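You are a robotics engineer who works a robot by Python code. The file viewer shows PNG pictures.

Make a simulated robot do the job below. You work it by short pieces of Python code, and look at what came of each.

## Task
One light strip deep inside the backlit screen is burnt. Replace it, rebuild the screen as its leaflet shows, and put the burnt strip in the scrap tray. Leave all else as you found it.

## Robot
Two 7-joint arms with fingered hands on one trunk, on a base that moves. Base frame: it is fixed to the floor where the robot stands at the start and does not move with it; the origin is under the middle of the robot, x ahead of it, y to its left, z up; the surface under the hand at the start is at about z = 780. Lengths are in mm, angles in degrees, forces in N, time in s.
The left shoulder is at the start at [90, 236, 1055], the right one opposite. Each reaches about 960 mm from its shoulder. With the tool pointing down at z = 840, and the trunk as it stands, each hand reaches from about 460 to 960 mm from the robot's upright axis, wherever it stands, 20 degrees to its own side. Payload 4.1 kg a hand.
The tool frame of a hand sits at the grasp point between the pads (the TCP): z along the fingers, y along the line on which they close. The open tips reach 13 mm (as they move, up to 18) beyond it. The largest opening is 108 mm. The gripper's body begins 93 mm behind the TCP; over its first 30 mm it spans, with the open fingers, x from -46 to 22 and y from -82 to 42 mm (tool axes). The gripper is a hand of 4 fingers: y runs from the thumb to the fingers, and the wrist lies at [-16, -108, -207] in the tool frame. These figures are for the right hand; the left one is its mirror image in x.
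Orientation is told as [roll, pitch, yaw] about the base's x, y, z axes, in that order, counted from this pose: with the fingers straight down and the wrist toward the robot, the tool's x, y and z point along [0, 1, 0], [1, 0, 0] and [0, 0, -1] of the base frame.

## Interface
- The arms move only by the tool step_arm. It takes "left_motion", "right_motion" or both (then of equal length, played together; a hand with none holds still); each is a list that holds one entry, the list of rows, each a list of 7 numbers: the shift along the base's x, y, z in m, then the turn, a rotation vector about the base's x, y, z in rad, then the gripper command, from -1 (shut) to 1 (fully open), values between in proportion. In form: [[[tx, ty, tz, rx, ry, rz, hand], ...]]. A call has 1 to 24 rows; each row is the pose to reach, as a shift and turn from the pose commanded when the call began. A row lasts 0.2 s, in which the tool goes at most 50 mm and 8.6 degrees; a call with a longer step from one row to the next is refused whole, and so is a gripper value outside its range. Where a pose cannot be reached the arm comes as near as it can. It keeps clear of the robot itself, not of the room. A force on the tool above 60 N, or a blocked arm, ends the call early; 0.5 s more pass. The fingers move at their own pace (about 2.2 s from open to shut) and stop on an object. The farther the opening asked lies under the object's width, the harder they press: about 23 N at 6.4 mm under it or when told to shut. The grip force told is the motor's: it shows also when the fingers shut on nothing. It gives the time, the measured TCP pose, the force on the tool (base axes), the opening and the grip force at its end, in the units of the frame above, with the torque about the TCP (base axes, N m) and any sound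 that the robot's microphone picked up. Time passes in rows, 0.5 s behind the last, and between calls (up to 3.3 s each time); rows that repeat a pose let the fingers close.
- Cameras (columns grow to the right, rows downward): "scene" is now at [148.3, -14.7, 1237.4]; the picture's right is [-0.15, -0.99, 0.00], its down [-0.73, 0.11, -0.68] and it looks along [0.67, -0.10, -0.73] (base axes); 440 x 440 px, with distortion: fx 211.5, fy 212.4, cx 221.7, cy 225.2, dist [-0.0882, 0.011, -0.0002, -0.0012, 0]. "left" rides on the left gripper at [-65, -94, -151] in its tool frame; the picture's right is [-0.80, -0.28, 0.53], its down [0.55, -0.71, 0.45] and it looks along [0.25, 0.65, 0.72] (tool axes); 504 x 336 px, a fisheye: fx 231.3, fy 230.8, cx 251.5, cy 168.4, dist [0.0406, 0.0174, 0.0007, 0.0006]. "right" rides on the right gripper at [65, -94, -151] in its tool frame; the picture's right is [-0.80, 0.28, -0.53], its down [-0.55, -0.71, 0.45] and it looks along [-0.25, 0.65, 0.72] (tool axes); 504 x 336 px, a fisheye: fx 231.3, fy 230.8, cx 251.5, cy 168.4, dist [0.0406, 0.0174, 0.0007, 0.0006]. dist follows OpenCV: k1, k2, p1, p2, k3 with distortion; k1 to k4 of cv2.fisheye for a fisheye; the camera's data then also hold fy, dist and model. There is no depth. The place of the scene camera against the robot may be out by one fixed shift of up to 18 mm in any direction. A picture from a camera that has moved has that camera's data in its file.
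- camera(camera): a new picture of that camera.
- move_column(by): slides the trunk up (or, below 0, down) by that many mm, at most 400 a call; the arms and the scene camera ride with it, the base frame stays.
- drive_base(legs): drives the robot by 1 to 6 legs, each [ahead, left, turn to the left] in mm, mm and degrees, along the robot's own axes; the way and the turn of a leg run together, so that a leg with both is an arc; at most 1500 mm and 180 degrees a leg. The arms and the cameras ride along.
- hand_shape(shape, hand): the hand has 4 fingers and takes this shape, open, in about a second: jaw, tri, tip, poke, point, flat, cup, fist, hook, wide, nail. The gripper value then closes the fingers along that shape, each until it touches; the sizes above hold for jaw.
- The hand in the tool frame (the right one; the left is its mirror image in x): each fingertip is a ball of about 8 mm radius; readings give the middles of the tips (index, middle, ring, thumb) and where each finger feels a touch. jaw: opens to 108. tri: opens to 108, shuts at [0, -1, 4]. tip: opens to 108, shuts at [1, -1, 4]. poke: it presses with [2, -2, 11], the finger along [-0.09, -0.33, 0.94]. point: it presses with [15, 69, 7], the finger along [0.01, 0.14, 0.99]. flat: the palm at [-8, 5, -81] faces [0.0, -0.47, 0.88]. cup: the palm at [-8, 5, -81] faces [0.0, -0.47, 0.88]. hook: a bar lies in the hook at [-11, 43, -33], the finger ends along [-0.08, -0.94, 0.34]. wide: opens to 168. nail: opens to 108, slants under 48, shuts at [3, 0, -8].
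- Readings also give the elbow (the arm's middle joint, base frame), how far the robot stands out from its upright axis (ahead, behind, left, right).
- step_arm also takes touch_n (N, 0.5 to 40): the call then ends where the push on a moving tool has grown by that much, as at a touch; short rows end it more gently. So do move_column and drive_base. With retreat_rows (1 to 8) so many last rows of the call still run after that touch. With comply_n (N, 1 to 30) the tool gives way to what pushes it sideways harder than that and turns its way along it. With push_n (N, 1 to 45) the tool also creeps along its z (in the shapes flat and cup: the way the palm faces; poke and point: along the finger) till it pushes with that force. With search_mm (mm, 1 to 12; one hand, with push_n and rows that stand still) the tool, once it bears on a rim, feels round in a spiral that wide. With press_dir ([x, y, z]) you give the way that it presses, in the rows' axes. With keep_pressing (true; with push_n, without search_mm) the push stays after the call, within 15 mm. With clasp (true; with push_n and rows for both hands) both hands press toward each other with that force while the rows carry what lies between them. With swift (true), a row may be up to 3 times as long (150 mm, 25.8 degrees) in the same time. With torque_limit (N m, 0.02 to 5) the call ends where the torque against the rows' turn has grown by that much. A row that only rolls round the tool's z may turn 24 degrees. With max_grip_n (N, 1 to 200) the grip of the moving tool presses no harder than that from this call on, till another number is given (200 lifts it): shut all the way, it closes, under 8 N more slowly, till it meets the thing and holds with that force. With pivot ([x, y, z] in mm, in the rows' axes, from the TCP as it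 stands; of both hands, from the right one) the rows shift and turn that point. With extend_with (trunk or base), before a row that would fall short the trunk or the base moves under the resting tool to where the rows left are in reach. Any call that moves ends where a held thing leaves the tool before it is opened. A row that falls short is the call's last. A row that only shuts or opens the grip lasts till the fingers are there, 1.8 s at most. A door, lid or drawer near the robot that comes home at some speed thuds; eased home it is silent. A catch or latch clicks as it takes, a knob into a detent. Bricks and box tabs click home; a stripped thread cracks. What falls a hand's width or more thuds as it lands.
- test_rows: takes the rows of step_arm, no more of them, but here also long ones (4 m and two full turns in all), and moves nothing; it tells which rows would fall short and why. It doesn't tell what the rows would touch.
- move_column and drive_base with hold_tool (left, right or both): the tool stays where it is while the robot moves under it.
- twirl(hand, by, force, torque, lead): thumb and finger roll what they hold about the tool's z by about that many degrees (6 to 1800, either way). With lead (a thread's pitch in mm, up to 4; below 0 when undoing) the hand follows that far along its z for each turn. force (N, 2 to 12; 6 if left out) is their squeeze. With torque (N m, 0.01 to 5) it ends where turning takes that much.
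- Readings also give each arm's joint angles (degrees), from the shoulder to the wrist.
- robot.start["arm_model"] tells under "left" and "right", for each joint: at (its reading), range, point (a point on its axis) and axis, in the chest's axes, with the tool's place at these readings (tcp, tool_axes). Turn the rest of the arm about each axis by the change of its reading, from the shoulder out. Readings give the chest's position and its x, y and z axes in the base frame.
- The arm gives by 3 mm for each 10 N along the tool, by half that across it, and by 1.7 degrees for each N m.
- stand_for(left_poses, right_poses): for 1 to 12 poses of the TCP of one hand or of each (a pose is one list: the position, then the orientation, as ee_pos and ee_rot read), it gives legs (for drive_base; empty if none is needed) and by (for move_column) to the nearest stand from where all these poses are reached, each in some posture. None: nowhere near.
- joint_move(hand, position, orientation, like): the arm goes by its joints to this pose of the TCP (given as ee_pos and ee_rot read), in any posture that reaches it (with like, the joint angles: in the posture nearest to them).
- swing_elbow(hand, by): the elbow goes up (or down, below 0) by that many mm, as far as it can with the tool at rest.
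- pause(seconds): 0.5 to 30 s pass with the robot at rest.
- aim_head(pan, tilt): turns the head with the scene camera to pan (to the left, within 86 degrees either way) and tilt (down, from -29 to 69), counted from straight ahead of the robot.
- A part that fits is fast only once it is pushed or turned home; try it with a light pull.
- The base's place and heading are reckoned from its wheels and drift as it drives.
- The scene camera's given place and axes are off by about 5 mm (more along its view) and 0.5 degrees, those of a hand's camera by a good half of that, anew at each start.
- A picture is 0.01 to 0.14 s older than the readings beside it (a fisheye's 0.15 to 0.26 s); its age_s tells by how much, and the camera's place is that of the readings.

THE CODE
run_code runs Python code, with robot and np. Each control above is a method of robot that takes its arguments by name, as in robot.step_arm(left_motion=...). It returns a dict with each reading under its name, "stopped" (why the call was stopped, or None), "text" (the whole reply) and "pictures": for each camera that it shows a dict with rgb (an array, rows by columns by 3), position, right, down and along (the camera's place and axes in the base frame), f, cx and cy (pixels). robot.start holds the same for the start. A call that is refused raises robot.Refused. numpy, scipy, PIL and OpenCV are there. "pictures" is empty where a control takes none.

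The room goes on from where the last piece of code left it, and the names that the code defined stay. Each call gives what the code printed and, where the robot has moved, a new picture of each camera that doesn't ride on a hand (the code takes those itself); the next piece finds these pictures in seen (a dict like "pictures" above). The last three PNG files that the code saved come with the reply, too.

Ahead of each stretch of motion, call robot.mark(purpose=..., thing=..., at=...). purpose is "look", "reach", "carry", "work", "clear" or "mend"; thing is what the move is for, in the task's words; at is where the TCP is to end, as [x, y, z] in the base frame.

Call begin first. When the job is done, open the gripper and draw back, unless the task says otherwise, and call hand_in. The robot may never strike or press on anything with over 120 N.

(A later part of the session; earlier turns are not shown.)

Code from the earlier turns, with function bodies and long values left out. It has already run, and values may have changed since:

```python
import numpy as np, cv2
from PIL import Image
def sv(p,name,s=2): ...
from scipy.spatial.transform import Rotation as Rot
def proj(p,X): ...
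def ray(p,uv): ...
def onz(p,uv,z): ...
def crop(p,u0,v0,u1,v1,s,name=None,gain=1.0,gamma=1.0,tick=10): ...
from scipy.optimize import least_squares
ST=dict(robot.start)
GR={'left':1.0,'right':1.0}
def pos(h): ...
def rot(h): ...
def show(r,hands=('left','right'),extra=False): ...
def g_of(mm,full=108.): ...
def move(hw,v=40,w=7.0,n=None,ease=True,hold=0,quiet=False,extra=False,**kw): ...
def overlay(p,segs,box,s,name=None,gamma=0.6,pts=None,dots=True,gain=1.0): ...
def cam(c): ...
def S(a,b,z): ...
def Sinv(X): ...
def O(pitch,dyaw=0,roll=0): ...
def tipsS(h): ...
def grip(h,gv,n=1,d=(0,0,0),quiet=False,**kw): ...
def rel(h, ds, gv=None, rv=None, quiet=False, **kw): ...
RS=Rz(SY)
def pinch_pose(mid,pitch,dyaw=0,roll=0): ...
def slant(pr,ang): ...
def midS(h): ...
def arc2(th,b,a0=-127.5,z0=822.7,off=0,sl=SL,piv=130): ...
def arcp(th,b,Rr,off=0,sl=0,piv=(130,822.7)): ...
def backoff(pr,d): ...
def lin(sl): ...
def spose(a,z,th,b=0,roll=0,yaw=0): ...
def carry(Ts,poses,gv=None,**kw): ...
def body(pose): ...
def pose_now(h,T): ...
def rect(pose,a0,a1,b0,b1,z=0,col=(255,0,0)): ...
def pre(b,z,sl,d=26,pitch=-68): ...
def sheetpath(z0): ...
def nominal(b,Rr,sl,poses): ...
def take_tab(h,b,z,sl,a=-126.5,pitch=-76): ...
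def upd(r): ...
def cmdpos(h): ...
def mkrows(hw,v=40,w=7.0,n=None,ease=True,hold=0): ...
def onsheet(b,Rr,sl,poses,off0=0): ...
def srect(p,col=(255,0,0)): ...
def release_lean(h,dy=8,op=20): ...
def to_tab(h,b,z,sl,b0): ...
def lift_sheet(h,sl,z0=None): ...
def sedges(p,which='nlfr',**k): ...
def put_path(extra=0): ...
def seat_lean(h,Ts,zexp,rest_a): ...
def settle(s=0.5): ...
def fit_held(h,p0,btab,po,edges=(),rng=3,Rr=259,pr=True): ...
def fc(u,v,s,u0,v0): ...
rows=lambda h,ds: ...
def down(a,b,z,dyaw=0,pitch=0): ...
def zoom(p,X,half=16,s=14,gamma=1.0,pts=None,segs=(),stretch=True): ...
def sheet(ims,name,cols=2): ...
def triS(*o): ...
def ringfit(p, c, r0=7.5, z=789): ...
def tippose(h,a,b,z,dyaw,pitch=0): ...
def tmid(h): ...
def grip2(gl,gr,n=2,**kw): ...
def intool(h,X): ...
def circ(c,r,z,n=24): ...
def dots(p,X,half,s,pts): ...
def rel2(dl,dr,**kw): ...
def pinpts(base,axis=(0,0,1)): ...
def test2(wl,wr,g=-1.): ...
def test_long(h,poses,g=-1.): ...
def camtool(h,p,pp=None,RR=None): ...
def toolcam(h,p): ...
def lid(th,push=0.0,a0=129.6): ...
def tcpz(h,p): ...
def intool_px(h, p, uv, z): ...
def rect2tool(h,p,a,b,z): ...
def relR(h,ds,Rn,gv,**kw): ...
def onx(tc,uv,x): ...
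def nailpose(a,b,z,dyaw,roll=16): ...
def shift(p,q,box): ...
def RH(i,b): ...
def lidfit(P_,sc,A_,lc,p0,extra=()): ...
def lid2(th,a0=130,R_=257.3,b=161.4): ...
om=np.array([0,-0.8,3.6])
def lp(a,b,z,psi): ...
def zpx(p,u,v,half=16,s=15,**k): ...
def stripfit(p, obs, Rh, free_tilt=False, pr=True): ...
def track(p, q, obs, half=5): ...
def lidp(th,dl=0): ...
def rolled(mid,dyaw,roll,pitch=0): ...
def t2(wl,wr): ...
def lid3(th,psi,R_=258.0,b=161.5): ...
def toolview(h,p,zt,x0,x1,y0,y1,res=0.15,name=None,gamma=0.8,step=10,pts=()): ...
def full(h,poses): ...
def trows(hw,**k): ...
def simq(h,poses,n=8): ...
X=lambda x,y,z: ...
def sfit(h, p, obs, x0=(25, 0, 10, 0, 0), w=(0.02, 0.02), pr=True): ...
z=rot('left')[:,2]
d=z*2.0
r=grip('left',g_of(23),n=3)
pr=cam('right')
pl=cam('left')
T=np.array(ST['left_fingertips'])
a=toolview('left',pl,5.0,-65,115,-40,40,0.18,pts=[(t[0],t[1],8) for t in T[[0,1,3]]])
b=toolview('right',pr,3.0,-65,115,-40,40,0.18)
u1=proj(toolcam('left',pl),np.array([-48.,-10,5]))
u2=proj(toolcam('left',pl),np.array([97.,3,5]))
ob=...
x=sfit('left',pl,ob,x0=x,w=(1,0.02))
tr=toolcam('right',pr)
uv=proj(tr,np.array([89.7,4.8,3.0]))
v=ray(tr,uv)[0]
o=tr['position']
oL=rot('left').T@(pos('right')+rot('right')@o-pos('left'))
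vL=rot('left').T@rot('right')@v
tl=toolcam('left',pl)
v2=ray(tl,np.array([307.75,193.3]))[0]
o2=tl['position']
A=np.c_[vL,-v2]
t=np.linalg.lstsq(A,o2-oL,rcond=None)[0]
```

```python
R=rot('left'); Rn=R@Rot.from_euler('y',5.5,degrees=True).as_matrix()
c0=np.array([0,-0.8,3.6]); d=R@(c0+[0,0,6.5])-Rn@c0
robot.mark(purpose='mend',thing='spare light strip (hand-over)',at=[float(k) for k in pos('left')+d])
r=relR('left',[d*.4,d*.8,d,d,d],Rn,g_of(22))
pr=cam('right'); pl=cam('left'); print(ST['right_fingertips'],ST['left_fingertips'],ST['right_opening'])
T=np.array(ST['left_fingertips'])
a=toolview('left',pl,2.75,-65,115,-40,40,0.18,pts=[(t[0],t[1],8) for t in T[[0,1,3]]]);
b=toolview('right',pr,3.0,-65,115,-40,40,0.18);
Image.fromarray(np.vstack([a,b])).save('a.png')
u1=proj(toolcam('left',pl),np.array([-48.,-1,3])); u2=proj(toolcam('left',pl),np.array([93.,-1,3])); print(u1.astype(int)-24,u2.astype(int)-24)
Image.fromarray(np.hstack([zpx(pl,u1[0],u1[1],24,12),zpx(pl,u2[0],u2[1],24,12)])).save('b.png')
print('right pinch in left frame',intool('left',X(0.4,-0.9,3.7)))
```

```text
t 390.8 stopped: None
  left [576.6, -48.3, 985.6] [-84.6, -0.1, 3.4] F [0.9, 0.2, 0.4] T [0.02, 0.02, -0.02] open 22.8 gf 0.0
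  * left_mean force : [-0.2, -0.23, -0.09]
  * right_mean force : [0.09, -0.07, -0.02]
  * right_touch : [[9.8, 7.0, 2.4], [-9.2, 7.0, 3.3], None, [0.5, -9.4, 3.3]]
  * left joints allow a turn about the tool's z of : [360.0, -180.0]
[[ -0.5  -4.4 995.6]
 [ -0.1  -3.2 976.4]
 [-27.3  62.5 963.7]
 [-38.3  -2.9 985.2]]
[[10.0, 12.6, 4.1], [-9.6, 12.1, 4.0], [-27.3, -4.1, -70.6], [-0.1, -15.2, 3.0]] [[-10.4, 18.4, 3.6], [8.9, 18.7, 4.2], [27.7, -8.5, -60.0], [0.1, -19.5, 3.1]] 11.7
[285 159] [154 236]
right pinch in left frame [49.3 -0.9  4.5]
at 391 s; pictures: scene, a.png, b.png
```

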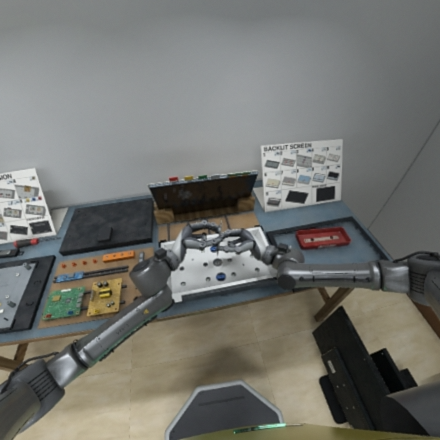

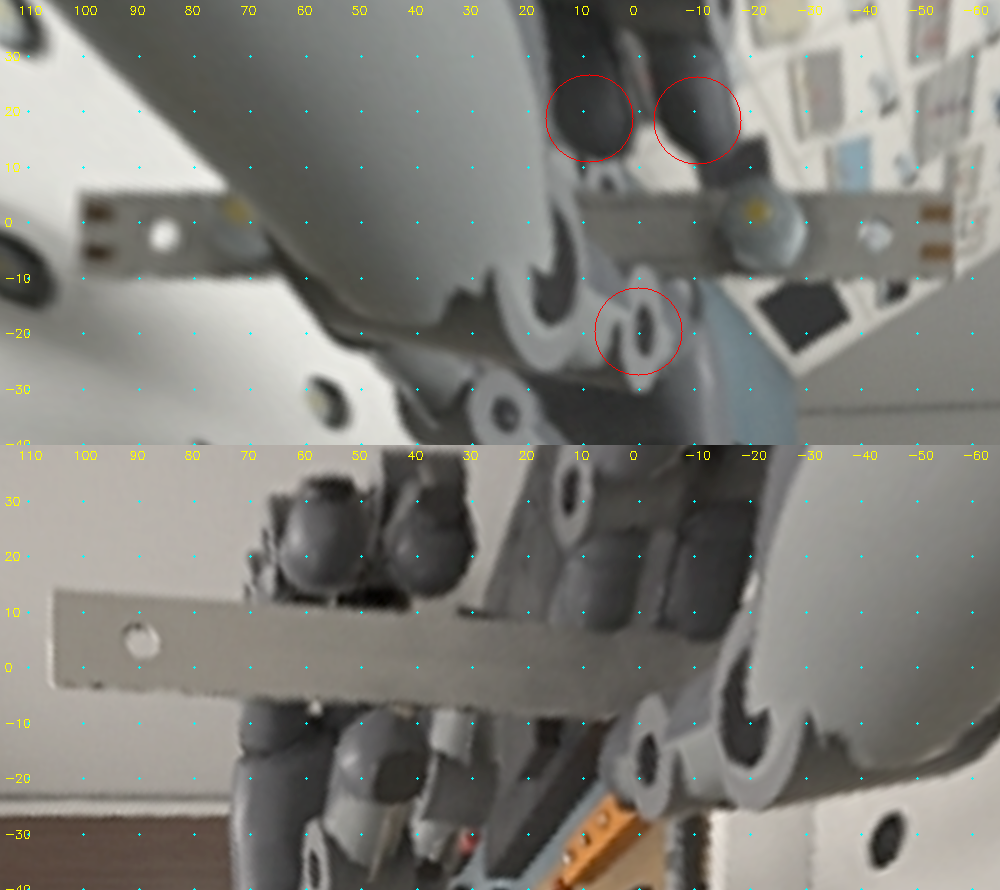

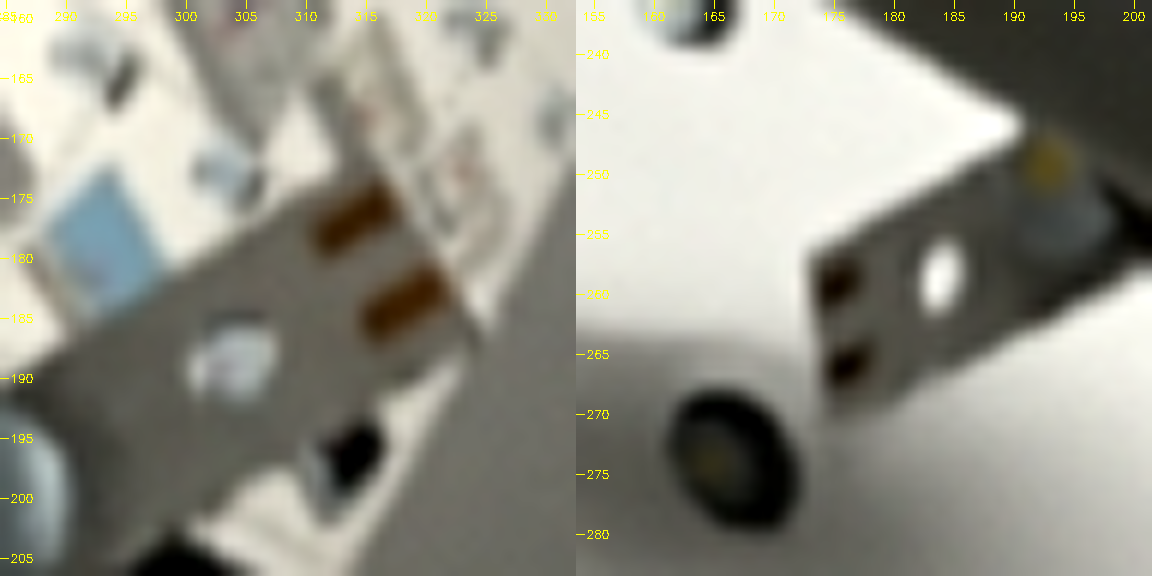

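```python
R=rot('left'); d=R@np.array([0,-0.4,1.0])
robot.mark(purpose='mend',thing='spare light strip (hand-over)',at=[float(k) for k in pos('left')+d])
r=rel('left',[d]*5,gv=[g_of(22),g_of(22),-1,-1,-1],max_grip_n=6)
pr=cam('right'); pl=cam('left'); print(ST['right_fingertips'],ST['left_fingertips'],ST['right_opening'])
T=np.array(ST['left_fingertips'])
a=toolview('left',pl,2.75,-65,115,-40,40,0.18,pts=[(t[0],t[1],8) for t in T[[0,1,3]]]);
b=toolview('right',pr,3.0,-65,115,-40,40,0.18);
Image.fromarray(np.vstack([a,b])).save('a.png')
```

```text
t 393.1 stopped: stopped in row 5 (left hand): the held thing left the tool; the commanded pose is now the measured one
  left [577.7, -51.0, 984.9] [-84.6, -0.1, 3.4] F [0.9, 0.7, -1.2] T [0.0, 0.05, -0.02] open 0.0 gf 0.1
  * left_mean force : [-0.1, 0.14, -0.11]
  * right_mean force : [0.01, -0.27, -0.06]
  * left joints allow a turn about the tool's z of : [360.0, -180.0]
  * stopped in row 5 (left hand) : the held thing left the tool; the commanded pose is now the measured one
[[-11.3  -8.7 994.5]
 [-10.8  -5.6 975.1]
 [-26.3  59.8 963. ]
 [-30.   -5.9 984.6]]
[[9.2, 5.5, 2.6], [-10.4, 5.8, 1.8], [-27.3, -4.1, -70.6], [1.5, -3.9, 0.2]] [[-10.1, 6.6, 5.2], [9.5, 7.1, 3.9], [27.7, -8.5, -60.0], [0.0, -12.1, 3.3]] 6.4
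at 393 s; pictures: scene, a.png
```

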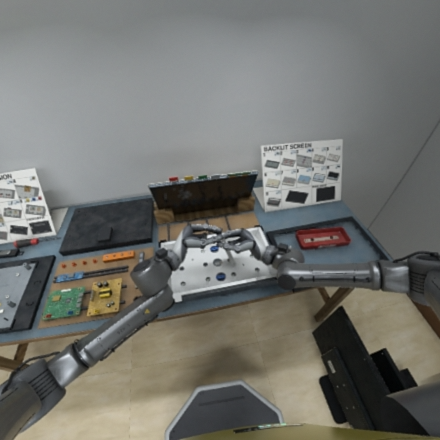

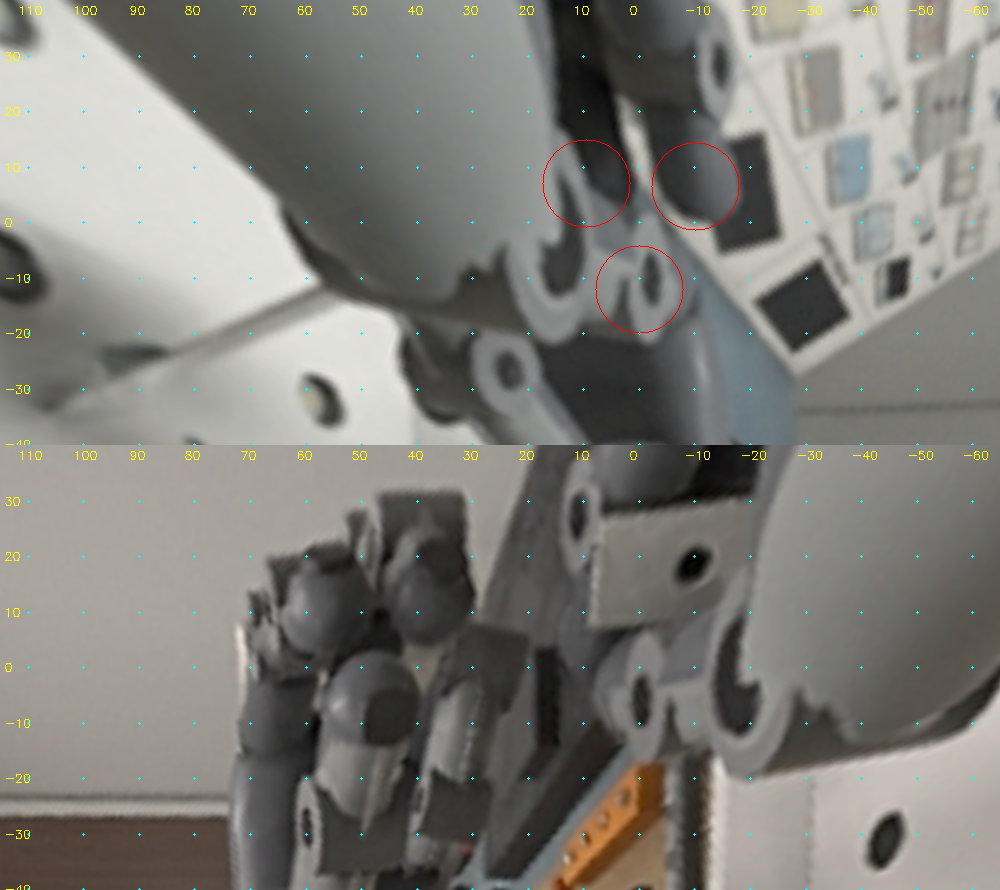

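```python
ps=cam('scene'); pr=cam('right'); pl=cam('left')
crop(ps,140,190,310,320,6,'s.png'); sv(pr,'r.png',2); sv(pl,'l.png',2); print(ST['right_fingertips'],ST['right_opening'],ST['right_grasp_force'])
```

```text
[[9.2, 5.5, 2.6], [-10.4, 5.8, 1.8], [-27.3, -4.1, -70.6], [1.5, -3.9, 0.2]] 6.4 10.2
at 393 s; pictures: s.png, r.png, l.png
```

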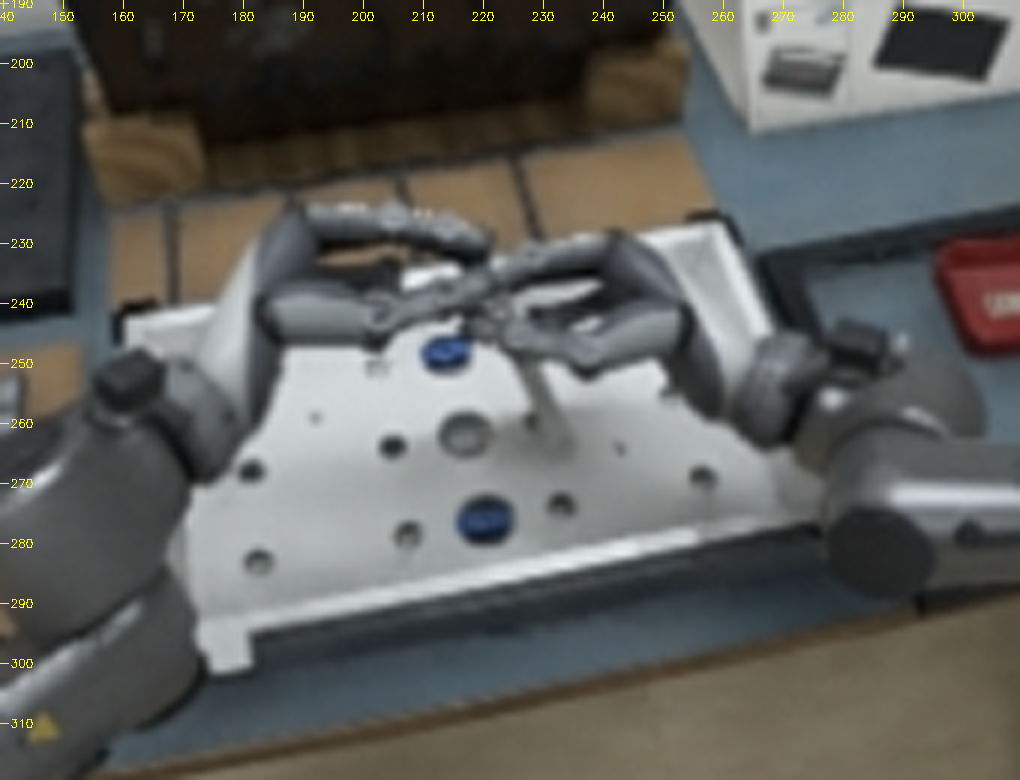

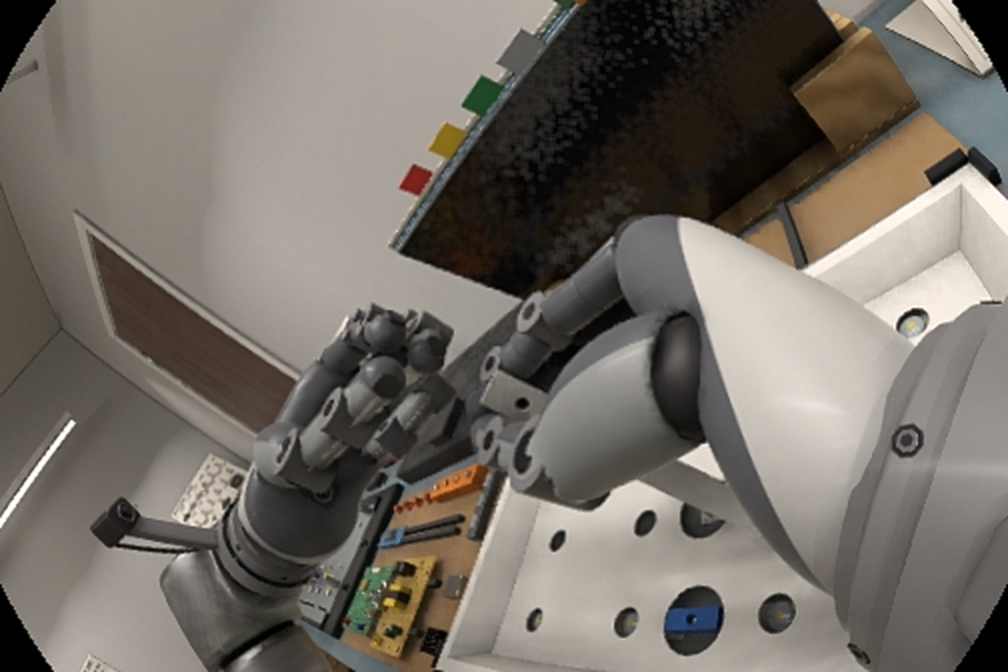

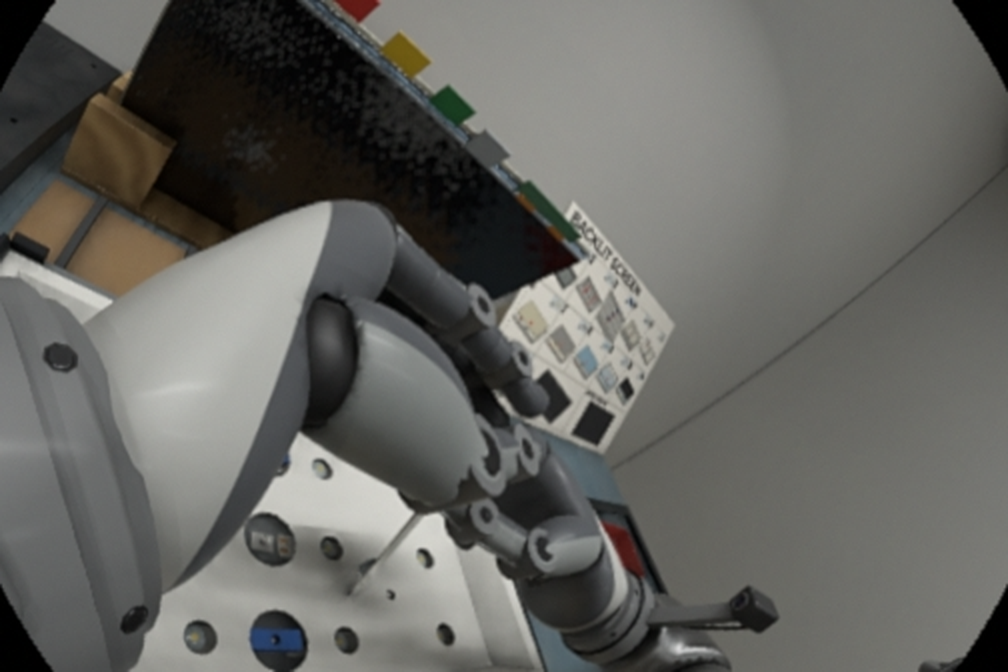

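```python
C1,C2,C3=ps,pr,pl
crop(pr,230,170,300,240,12,'a.png',gamma=0.8)
a=crop(pr,315,215,385,285,8,gamma=1.0); b=crop(pl,160,245,230,315,8,gamma=1.3)
Image.fromarray(np.hstack([a,b])).save('b.png')
Image.fromarray(zpx(ps,227,252,22,20)).save('c.png')
```

```text
at 393 s; pictures: a.png, b.png, c.png
```

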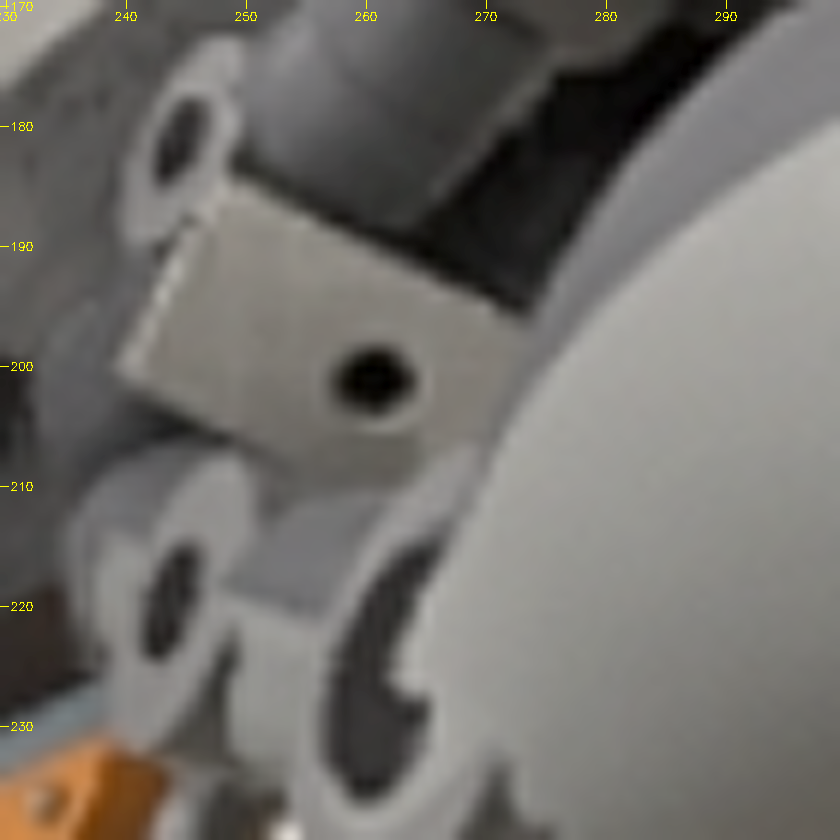

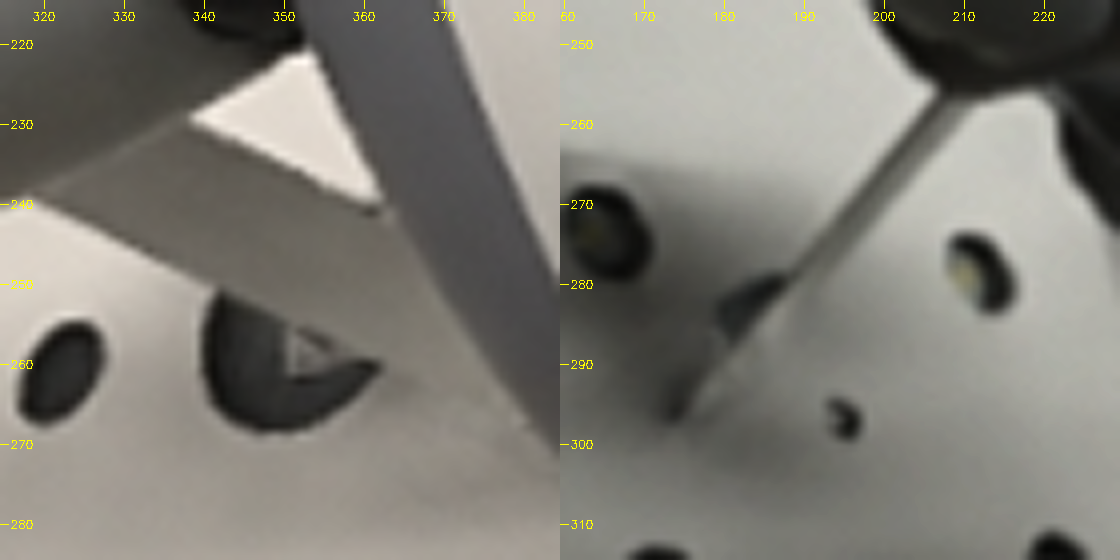

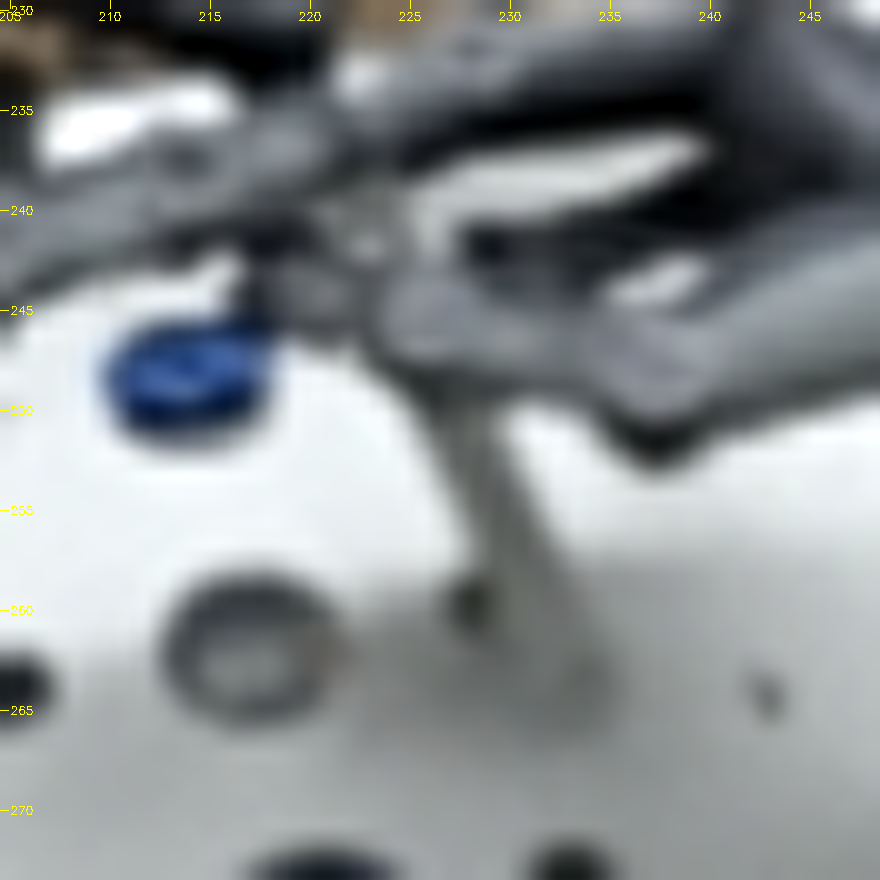

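```python
def linres(p,A,B_,uv):
    n=np.cross(A-p['position'],B_-p['position']); n/=np.linalg.norm(n); return 231*(ray(p,np.array(uv,float))[0]@n)
def spt(x,s,w,n): return S(*x[:3])+RS@Rot.from_rotvec(x[3:6]).as_matrix()@np.array([s,w,n])
def f(x):
    r=[proj(C2,spt(x,80,8,-1))-[248.8,184.3],proj(C2,spt(x,80,-8,-1))-[240.2,200.7],proj(C2,spt(x,65,0,-1))-[260.7,201.6]]
    r.append([linres(C2,spt(x,80,8,-1),spt(x,-80,8,-1),u) for u in ((273,196),(338.5,229.6),(361,241))])
    r.append([linres(C2,spt(x,80,-8,-1),spt(x,-80,-8,-1),u) for u in ((248,205.5),(319,239.7),(341,250.6),(362,260))])
    r.append([0.4*linres(C3,spt(x,80,0,0),spt(x,-80,0,0),u) for u in ((208.8,256.6),(189.6,279.4),(175,296))])
    r.append(0.3*(proj(C3,spt(x,-80,-8,0))-[173.8,297.3]))
    r.append([0.4*linres(C1,spt(x,80,0,0),spt(x,-80,0,0),u) for u in ((227.6,250),(231,258.5))])
    r.append([0.3*(min(spt(x,-80,8,0)[2],spt(x,-80,-8,0)[2])-794.5)])
    return np.concatenate(r)
ax=np.array([0,0.3,0.95]); ax/=np.linalg.norm(ax); nn=np.array([0.77,0.61,-0.19]); nn-=ax*(nn@ax); nn/=np.linalg.norm(nn); ww=np.cross(nn,ax); print(ww)
x0=np.r_[-20,-40,868,Rot.from_matrix(np.c_[ax,ww,nn]).as_rotvec()]
s_=least_squares(f,x0); xs=s_.x; print(xs[:3].round(1),s_.fun.round(1)); M_=Rot.from_rotvec(xs[3:]).as_matrix(); print(M_.T.round(3))
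for k in ((80,8,0),(80,-8,0),(-80,8,0),(-80,-8,0)): print(k,Sinv(spt(xs,*k)).round(1),intool('right',spt(xs,*k)))
sg=[(spt(xs,80,8,0),spt(xs,-80,8,0)),(spt(xs,80,-8,0),spt(xs,-80,-8,0),(0,255,0)),(spt(xs,-80,8,0),spt(xs,-80,-8,0)),(spt(xs,80,8,0),spt(xs,80,-8,0))]
a=overlay(C2,sg,(225,170,400,290),5,gamma=0.9); b=overlay(C3,sg,(150,195,270,315),5,gamma=1.2)
Image.fromarray(np.hstack([a,b])).save('a.png'); overlay(C1,sg,(205,230,250,275),16,'b.png',gamma=1.2);
```

```text
[ 0.64 -0.73  0.23]
[-16.1 -36.2 873.6] [-0.2 -0.2 -0.4  0.1  0.7 -0.1 -0.6  0.   0.3  0.4 -0.3  0.2 -0.  -0.1  0.   0.2 -0.5  0.3 -0.5 -0.3  0.3]
[[ 0.08  0.28  0.96]
 [ 0.52 -0.83  0.2 ]
 [ 0.85  0.48 -0.21]]
(80, 8, 0) [ -5.2 -20.5 951.7] [ 15.9  13.4 -17.2]
(80, -8, 0) [-13.5  -7.2 948.6] [12.8  5.1 -3.9]
(-80, 8, 0) [-18.7 -65.2 798.7] [-137.3    0.1  -61.4]
(-80, -8, 0) [-27.  -51.9 795.5] [-140.4   -8.2  -48.1]
at 393 s; pictures: a.png, b.png
```

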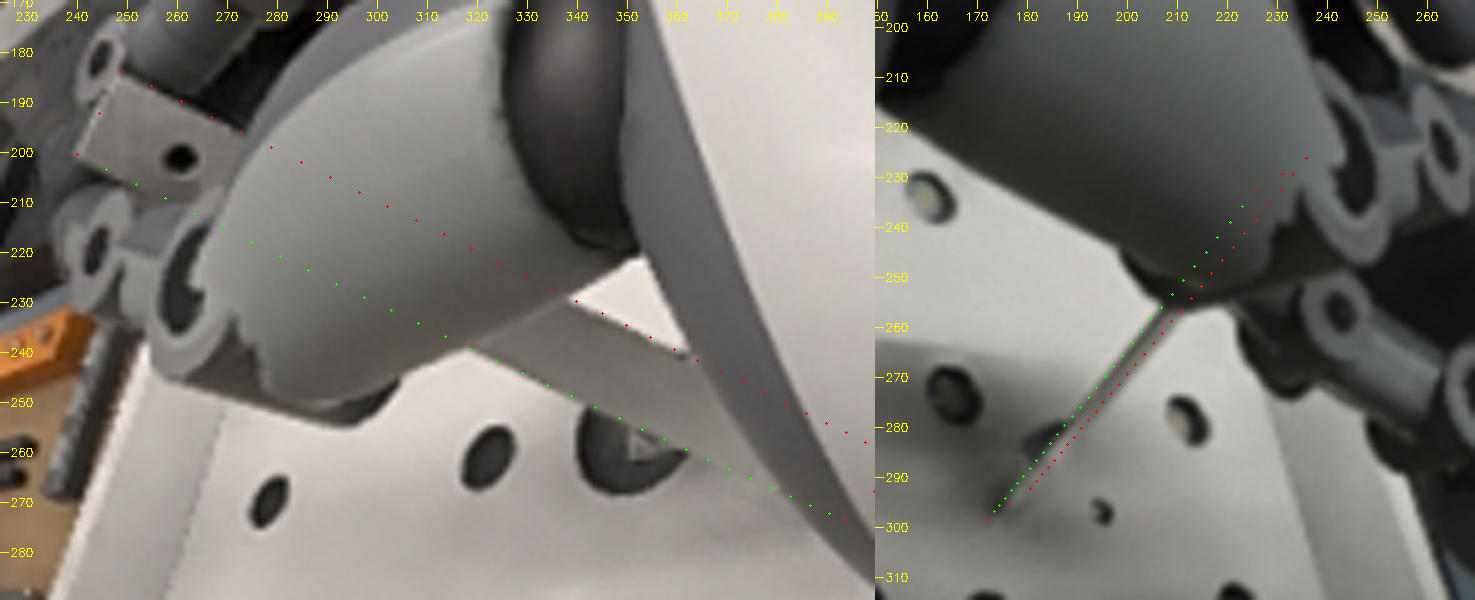

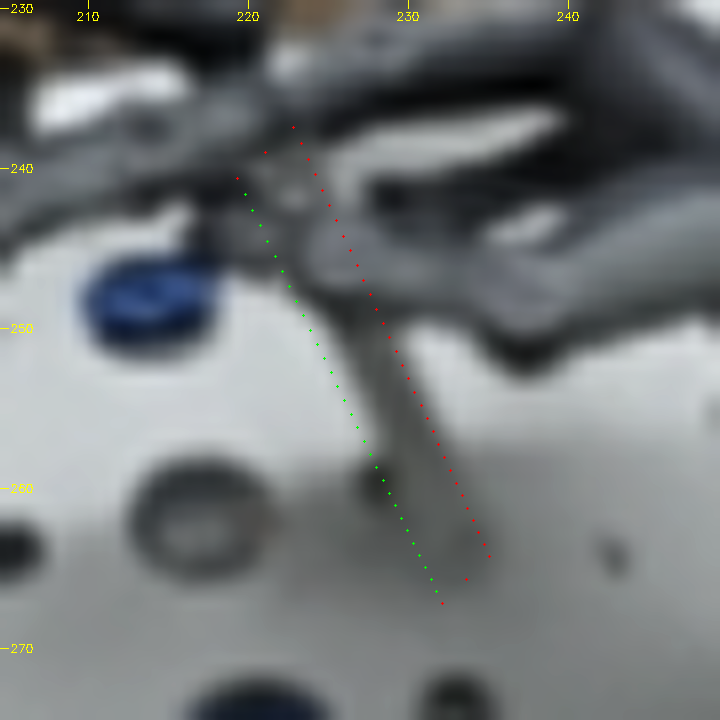

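```python
sa,wa,na=M_.T  # in S axes
def facepose(s,w,sl):
    R=RS@np.c_[-sa,na,wa]; R=R@Rot.from_euler('y',sl,degrees=True).as_matrix()
    return spt(xs,s,w,0)-R@om,R
print(om,np.linalg.det(np.c_[-sa,na,wa]))
FP=facepose(6,-1,20); print(RS.T@FP[1][:,2],Sinv(FP[0]))
w1=backoff((pos('left'),rot('left')),45); 
w2=backoff(FP,85); w2=(w2[0]+[0,0,25],w2[1]); w3=backoff(FP,36)
print([Sinv(k[0]).round(0) for k in (w1,w2,w3)])
print(simq('left',[w1,w2,w3,FP]))
print(trows({'left':[w1,w2,w3,FP]},v=35,w=6.5))
def deppose(a,b,z,lean,sl=20):
    R=O(-lean)@Rot.from_euler('y',sl,degrees=True).as_matrix(); return S(a,b,z)-R@om,R
up=(FP[0]+[0,0,50],FP[1])
for sl in (20,10):
    seq=[w1,w2,w3,FP,up,rolled((60,40,940),15,-30,-15),deppose(170,45,860,25,sl),deppose(195,45,801,25,sl)]
    print(simq('left',seq)[3:]); print(full('left',seq))
# which part of a held strip does the right camera see
tr=toolcam('right',C2); im=crop(C2,100,100,504,336,3,gamma=0.8)
for x_ in range(-120,121,10):
    q=(proj(tr,np.array([x_,-1,3.]))-[100,100]+.5)*3; cv2.circle(im,(int(q[0]),int(q[1])),3,(255,0,0),-1); cv2.putText(im,str(x_),(int(q[0]),int(q[1])-5),0,0.4,(255,255,0),1)
Image.fromarray(im).save('a.png')
```

```text
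[ 0.  -0.8  3.6] 0.9999999999999994
[ 0.46 -0.88 -0.14] [-17.09 -30.14 879.51]
[array([-18.,  42., 989.]), array([-56.,  45., 916.]), array([-34.,   1., 885.])]
[([17.0, 33.0, -49.0, 101.0, -21.0, -2.0, 142.0], np.float64(0.0)), ([-5.0, 10.0, -41.0, 105.0, -40.0, -26.0, 141.0], np.float64(0.0)), ([-4.0, 1.0, -37.0, 93.0, -47.0, -19.0, 143.0], np.float64(0.0)), ([-0.0, -2.0, -37.0, 86.0, -53.0, -18.0, 149.0], np.float64(0.0))]
(10, ['every row is in reach'])
[([-0.0, -2.0, -37.0, 86.0, -53.0, -18.0, 149.0], np.float64(0.0)), ([4.0, 3.0, -43.0, 96.0, -44.0, -31.0, 145.0], np.float64(0.0)), ([34.0, 24.0, -59.0, 104.0, -12.0, -70.0, 101.0], np.float64(0.0)), ([53.0, 7.0, -76.0, 58.0, -11.0, -77.0, 85.0], np.float64(0.0)), ([55.0, -1.0, -84.0, 35.0, -8.0, -63.0, 94.0], np.float64(0.0))]
left hand would fall short: row 7, 8 (row 7: the arm would meet the other arm; short by 23.0 mm and 8.0 degrees; the last pose is in reach with the trunk moved by -100.0 mm; with extend_with the robot looks for a place from which the rows are in reach)
left fingertips at the last pose, as now bent (base frame): [[796.0, 1.0, 801.0], [793.0, 19.0, 808.0], [752.0, 11.0, 861.0], [777.0, 9.0, 797.0]]
[([-0.0, -2.0, -37.0, 86.0, -53.0, -18.0, 149.0], np.float64(0.0)), ([4.0, 3.0, -43.0, 96.0, -44.0, -31.0, 145.0], np.float64(0.0)), ([34.0, 24.0, -59.0, 104.0, -12.0, -70.0, 101.0], np.float64(0.0)), ([50.0, 12.0, -73.0, 65.0, -13.0, -70.0, 88.0], np.float64(0.0)), ([51.0, 6.0, -76.0, 46.0, -15.0, -58.0, 96.0], np.float64(0.0))]
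left hand would fall short: row 7, 8 (row 7: the arm would meet the other arm; short by 9.0 mm and 3.0 degrees; the last pose is in reach with the trunk moved by -50.0 mm; with extend_with the robot looks for a place from which the rows are in reach)
left fingertips at the last pose, as now bent (base frame): [[795.0, 1.0, 802.0], [793.0, 19.0, 806.0], [752.0, 23.0, 860.0], [777.0, 9.0, 797.0]]
at 393 s; pictures: scene, a.png
```

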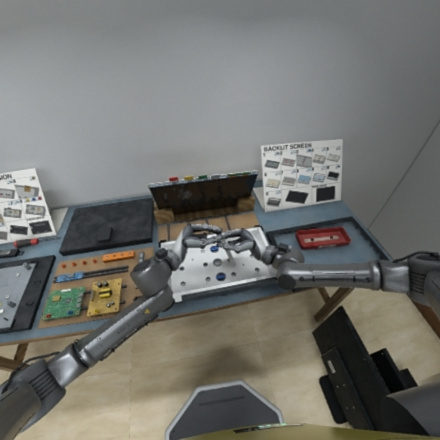

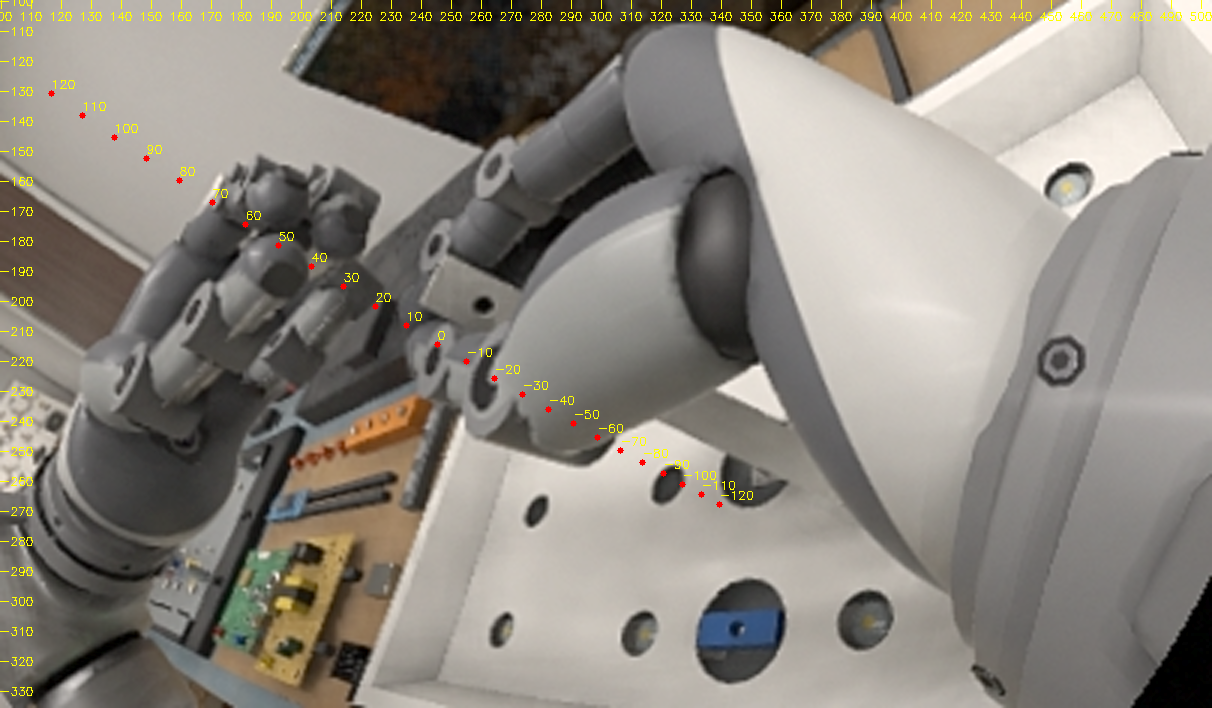

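```python
robot.mark(purpose='mend',thing='spare light strip (take it by its faces)',at=[float(k) for k in w3[0]])
r=move({'left':[(*w1,g_of(14)),(*w2,g_of(28)),(*w3,g_of(28))]},v=30,w=6.0,hold=2)
pl=cam('left'); pr=cam('right')
sg=[(spt(xs,80,8,0),spt(xs,-80,8,0)),(spt(xs,80,-8,0),spt(xs,-80,-8,0),(0,255,0)),(spt(xs,-80,8,0),spt(xs,-80,-8,0)),(spt(xs,80,8,0),spt(xs,80,-8,0))]
overlay(pl,sg,(150,120,400,310),4,'a.png',gamma=0.9); sv(pr,'r.png',2); print(tipsS('left'),ST['right_fingertips'])
print(intool('left',spt(xs,6,-1,0)))
```

```text
t 395.3 stopped: stopped in row 9 (right hand): the held thing left the tool; the commanded pose is now the measured one
  left [545.9, -5.1, 927.3] [-82.5, 10.7, 28.2] F [0.0, 0.3, 0.2] T [0.02, 0.0, -0.01] open 25.8 gf 0.2
  * left joints allow a turn about the tool's z of : [30.0, -120.0]
  * stopped in row 9 (right hand) : the held thing left the tool; the commanded pose is now the measured one
[[-24.3  50.4 932.6]
 [-27.5  51.1 913.8]
 [-83.1  98.9 909.9]
 [-65.7  33.2 930.4]] [[8.5, 3.9, 4.4], [-8.5, 1.5, 3.5], [-27.1, -4.7, -71.0], [2.4, -4.1, 3.5]]
[36.8  3.9 90. ]
at 395 s; pictures: scene, a.png, r.png
```

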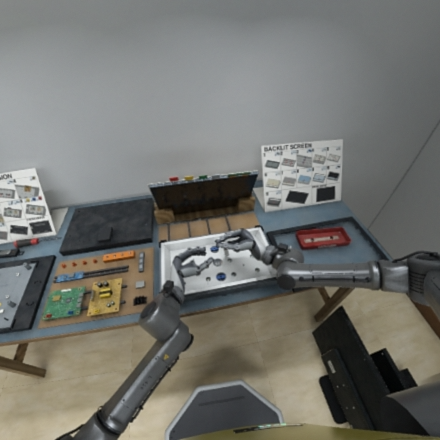

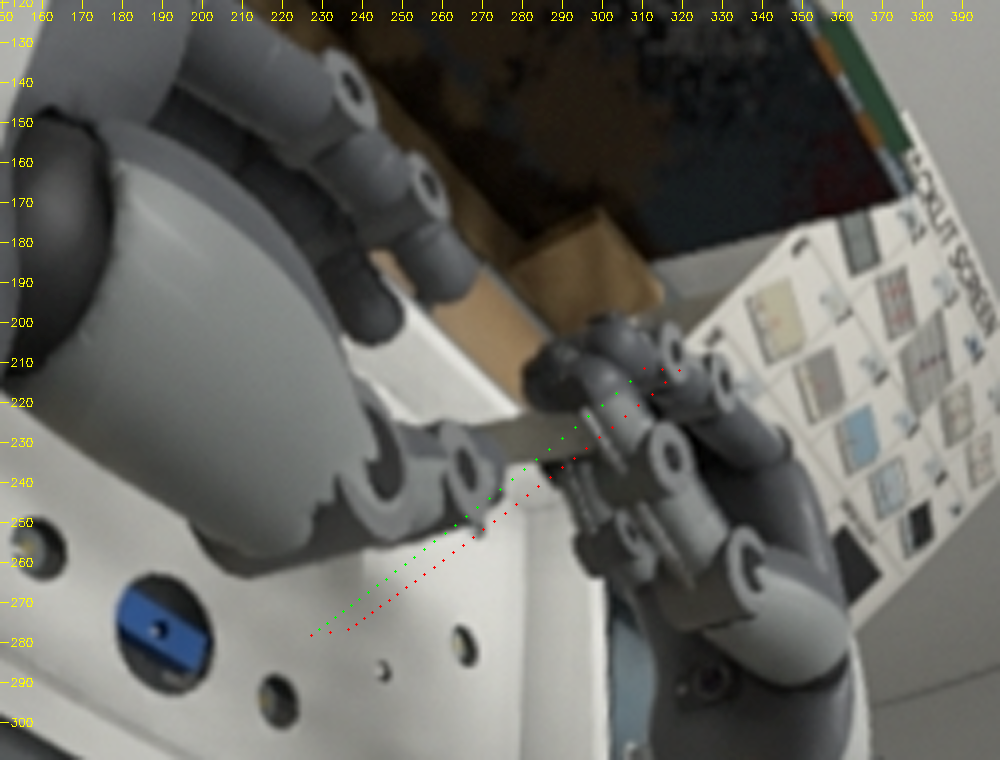

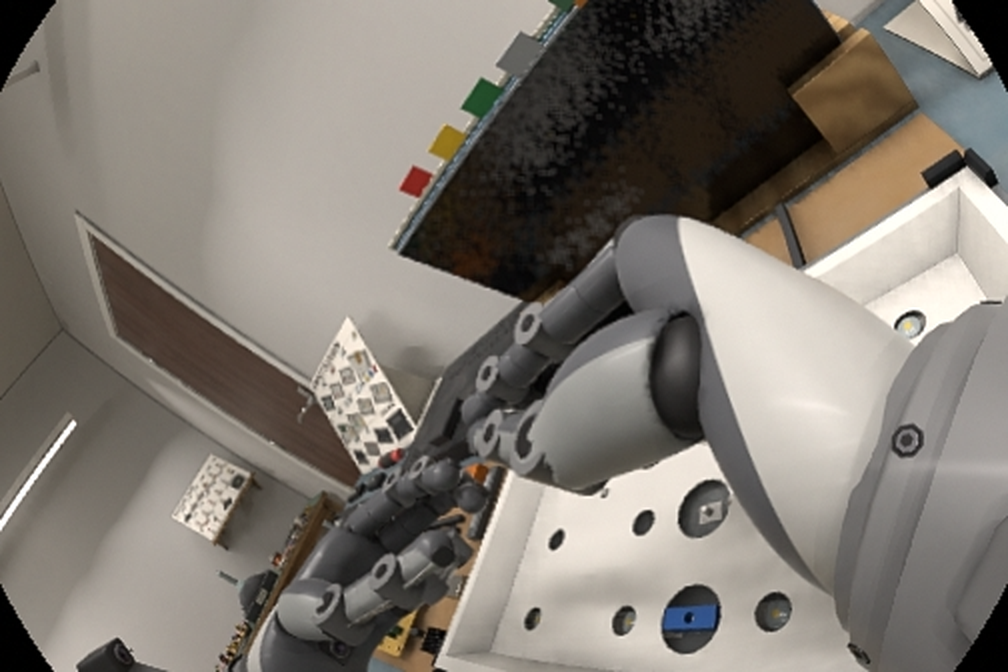

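```python
ps=cam('scene'); pr=cam('right'); pl=cam('left')
crop(ps,140,190,310,320,6,'s.png'); sv(pr,'r.png',2); sv(pl,'l.png',2); print(ST['right_fingertips'],ST['right_opening'],ST['right_grasp_force']); print(r['text'][-900:])
```

```text
[[8.5, 3.9, 4.4], [-8.5, 1.5, 3.5], [-27.1, -4.7, -71.0], [2.4, -4.1, 3.5]] 0.3 9.9
 -41.8, 106.0, -36.0, -24.0, 140.4]
left_elbow: [76.2, 313.1, 919.3]
right_ee_pos: [578.1, -50.8, 935.2]
right_ee_rot: [89.7, 0.2, 3.5]
right_force: [0.2, -0.1, -0.5]
right_ft_torque: [-0.02, -0.01, 0.04]
right_opening: 0.3
right_grasp_force: 9.9
right_shape: tri
right_fingertips: [[8.5, 3.9, 4.4], [-8.5, 1.5, 3.5], [-27.1, -4.7, -71.0], [2.4, -4.1, 3.5]]
right_joint angles: [35.4, 50.0, -75.7, 103.3, 72.5, 24.2, 68.6]
right_elbow: [283.4, -490.0, 1092.6]
left joints allow a turn about the tool's z of: [30.0, -120.0]
trunk travel left (down, up): [-801.0, 139.0]
robot x, y, heading: [0.5, 1.7, -0.4]
stands out: [629.0, 289.0, 389.0, 561.0]
chest position: [6.0, 0.4, 1294.4]
chest axes: [[1.0, 0.0002, -0.0034], [-0.0002, 1.0, -0.0003], [0.0034, 0.0003, 1.0]]
head pan, tilt: [-8.5, 46.9]
stopped in row 9 (right hand): the held thing left the tool; the commanded pose is now the measured one
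at 395 s; pictures: s.png, r.png, l.png
```

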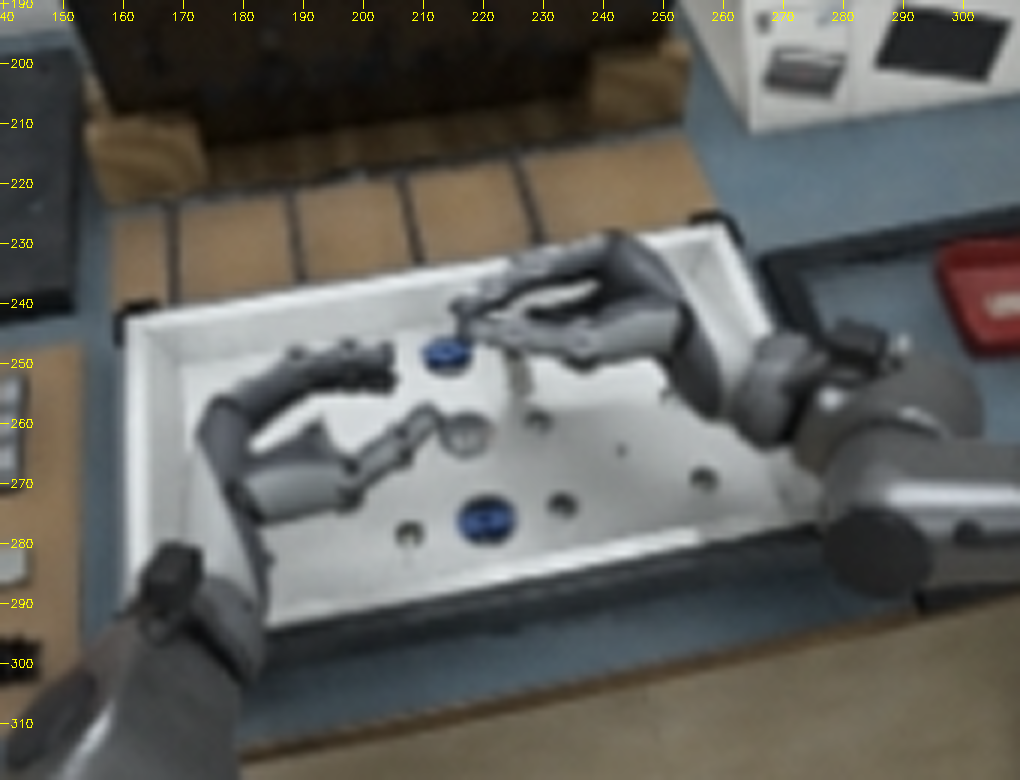

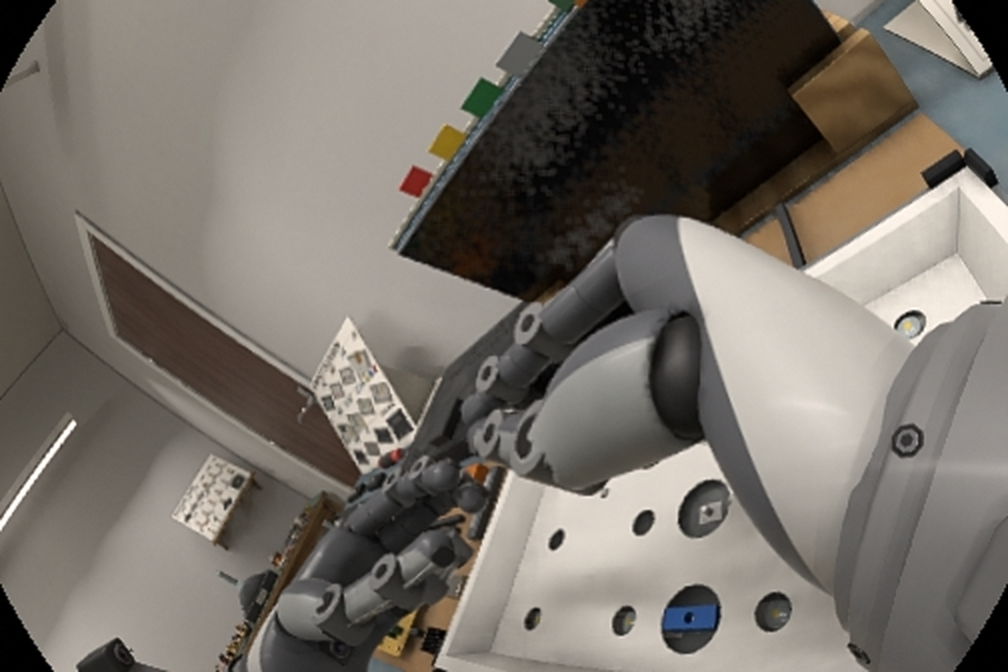

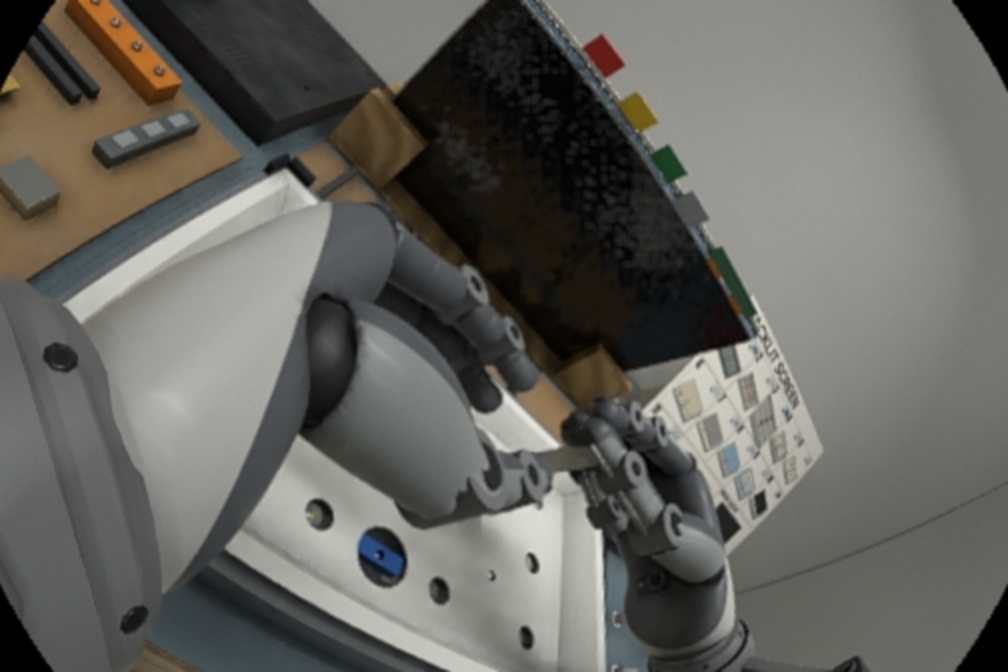

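```python
C1,C2,C3=ps,pr,pl
crop(pr,225,160,365,270,8,'a.png',gamma=0.7)
crop(pl,235,190,335,270,11,'b.png',gamma=0.8)
Image.fromarray(zpx(ps,225,248,20,22)).save('c.png')
print(Sinv(onz(ps,np.array([226.3,257.5]),793.5)))
```

```text
[ 21.89 -39.32 793.5 ]
at 395 s; pictures: a.png, b.png, c.png
```

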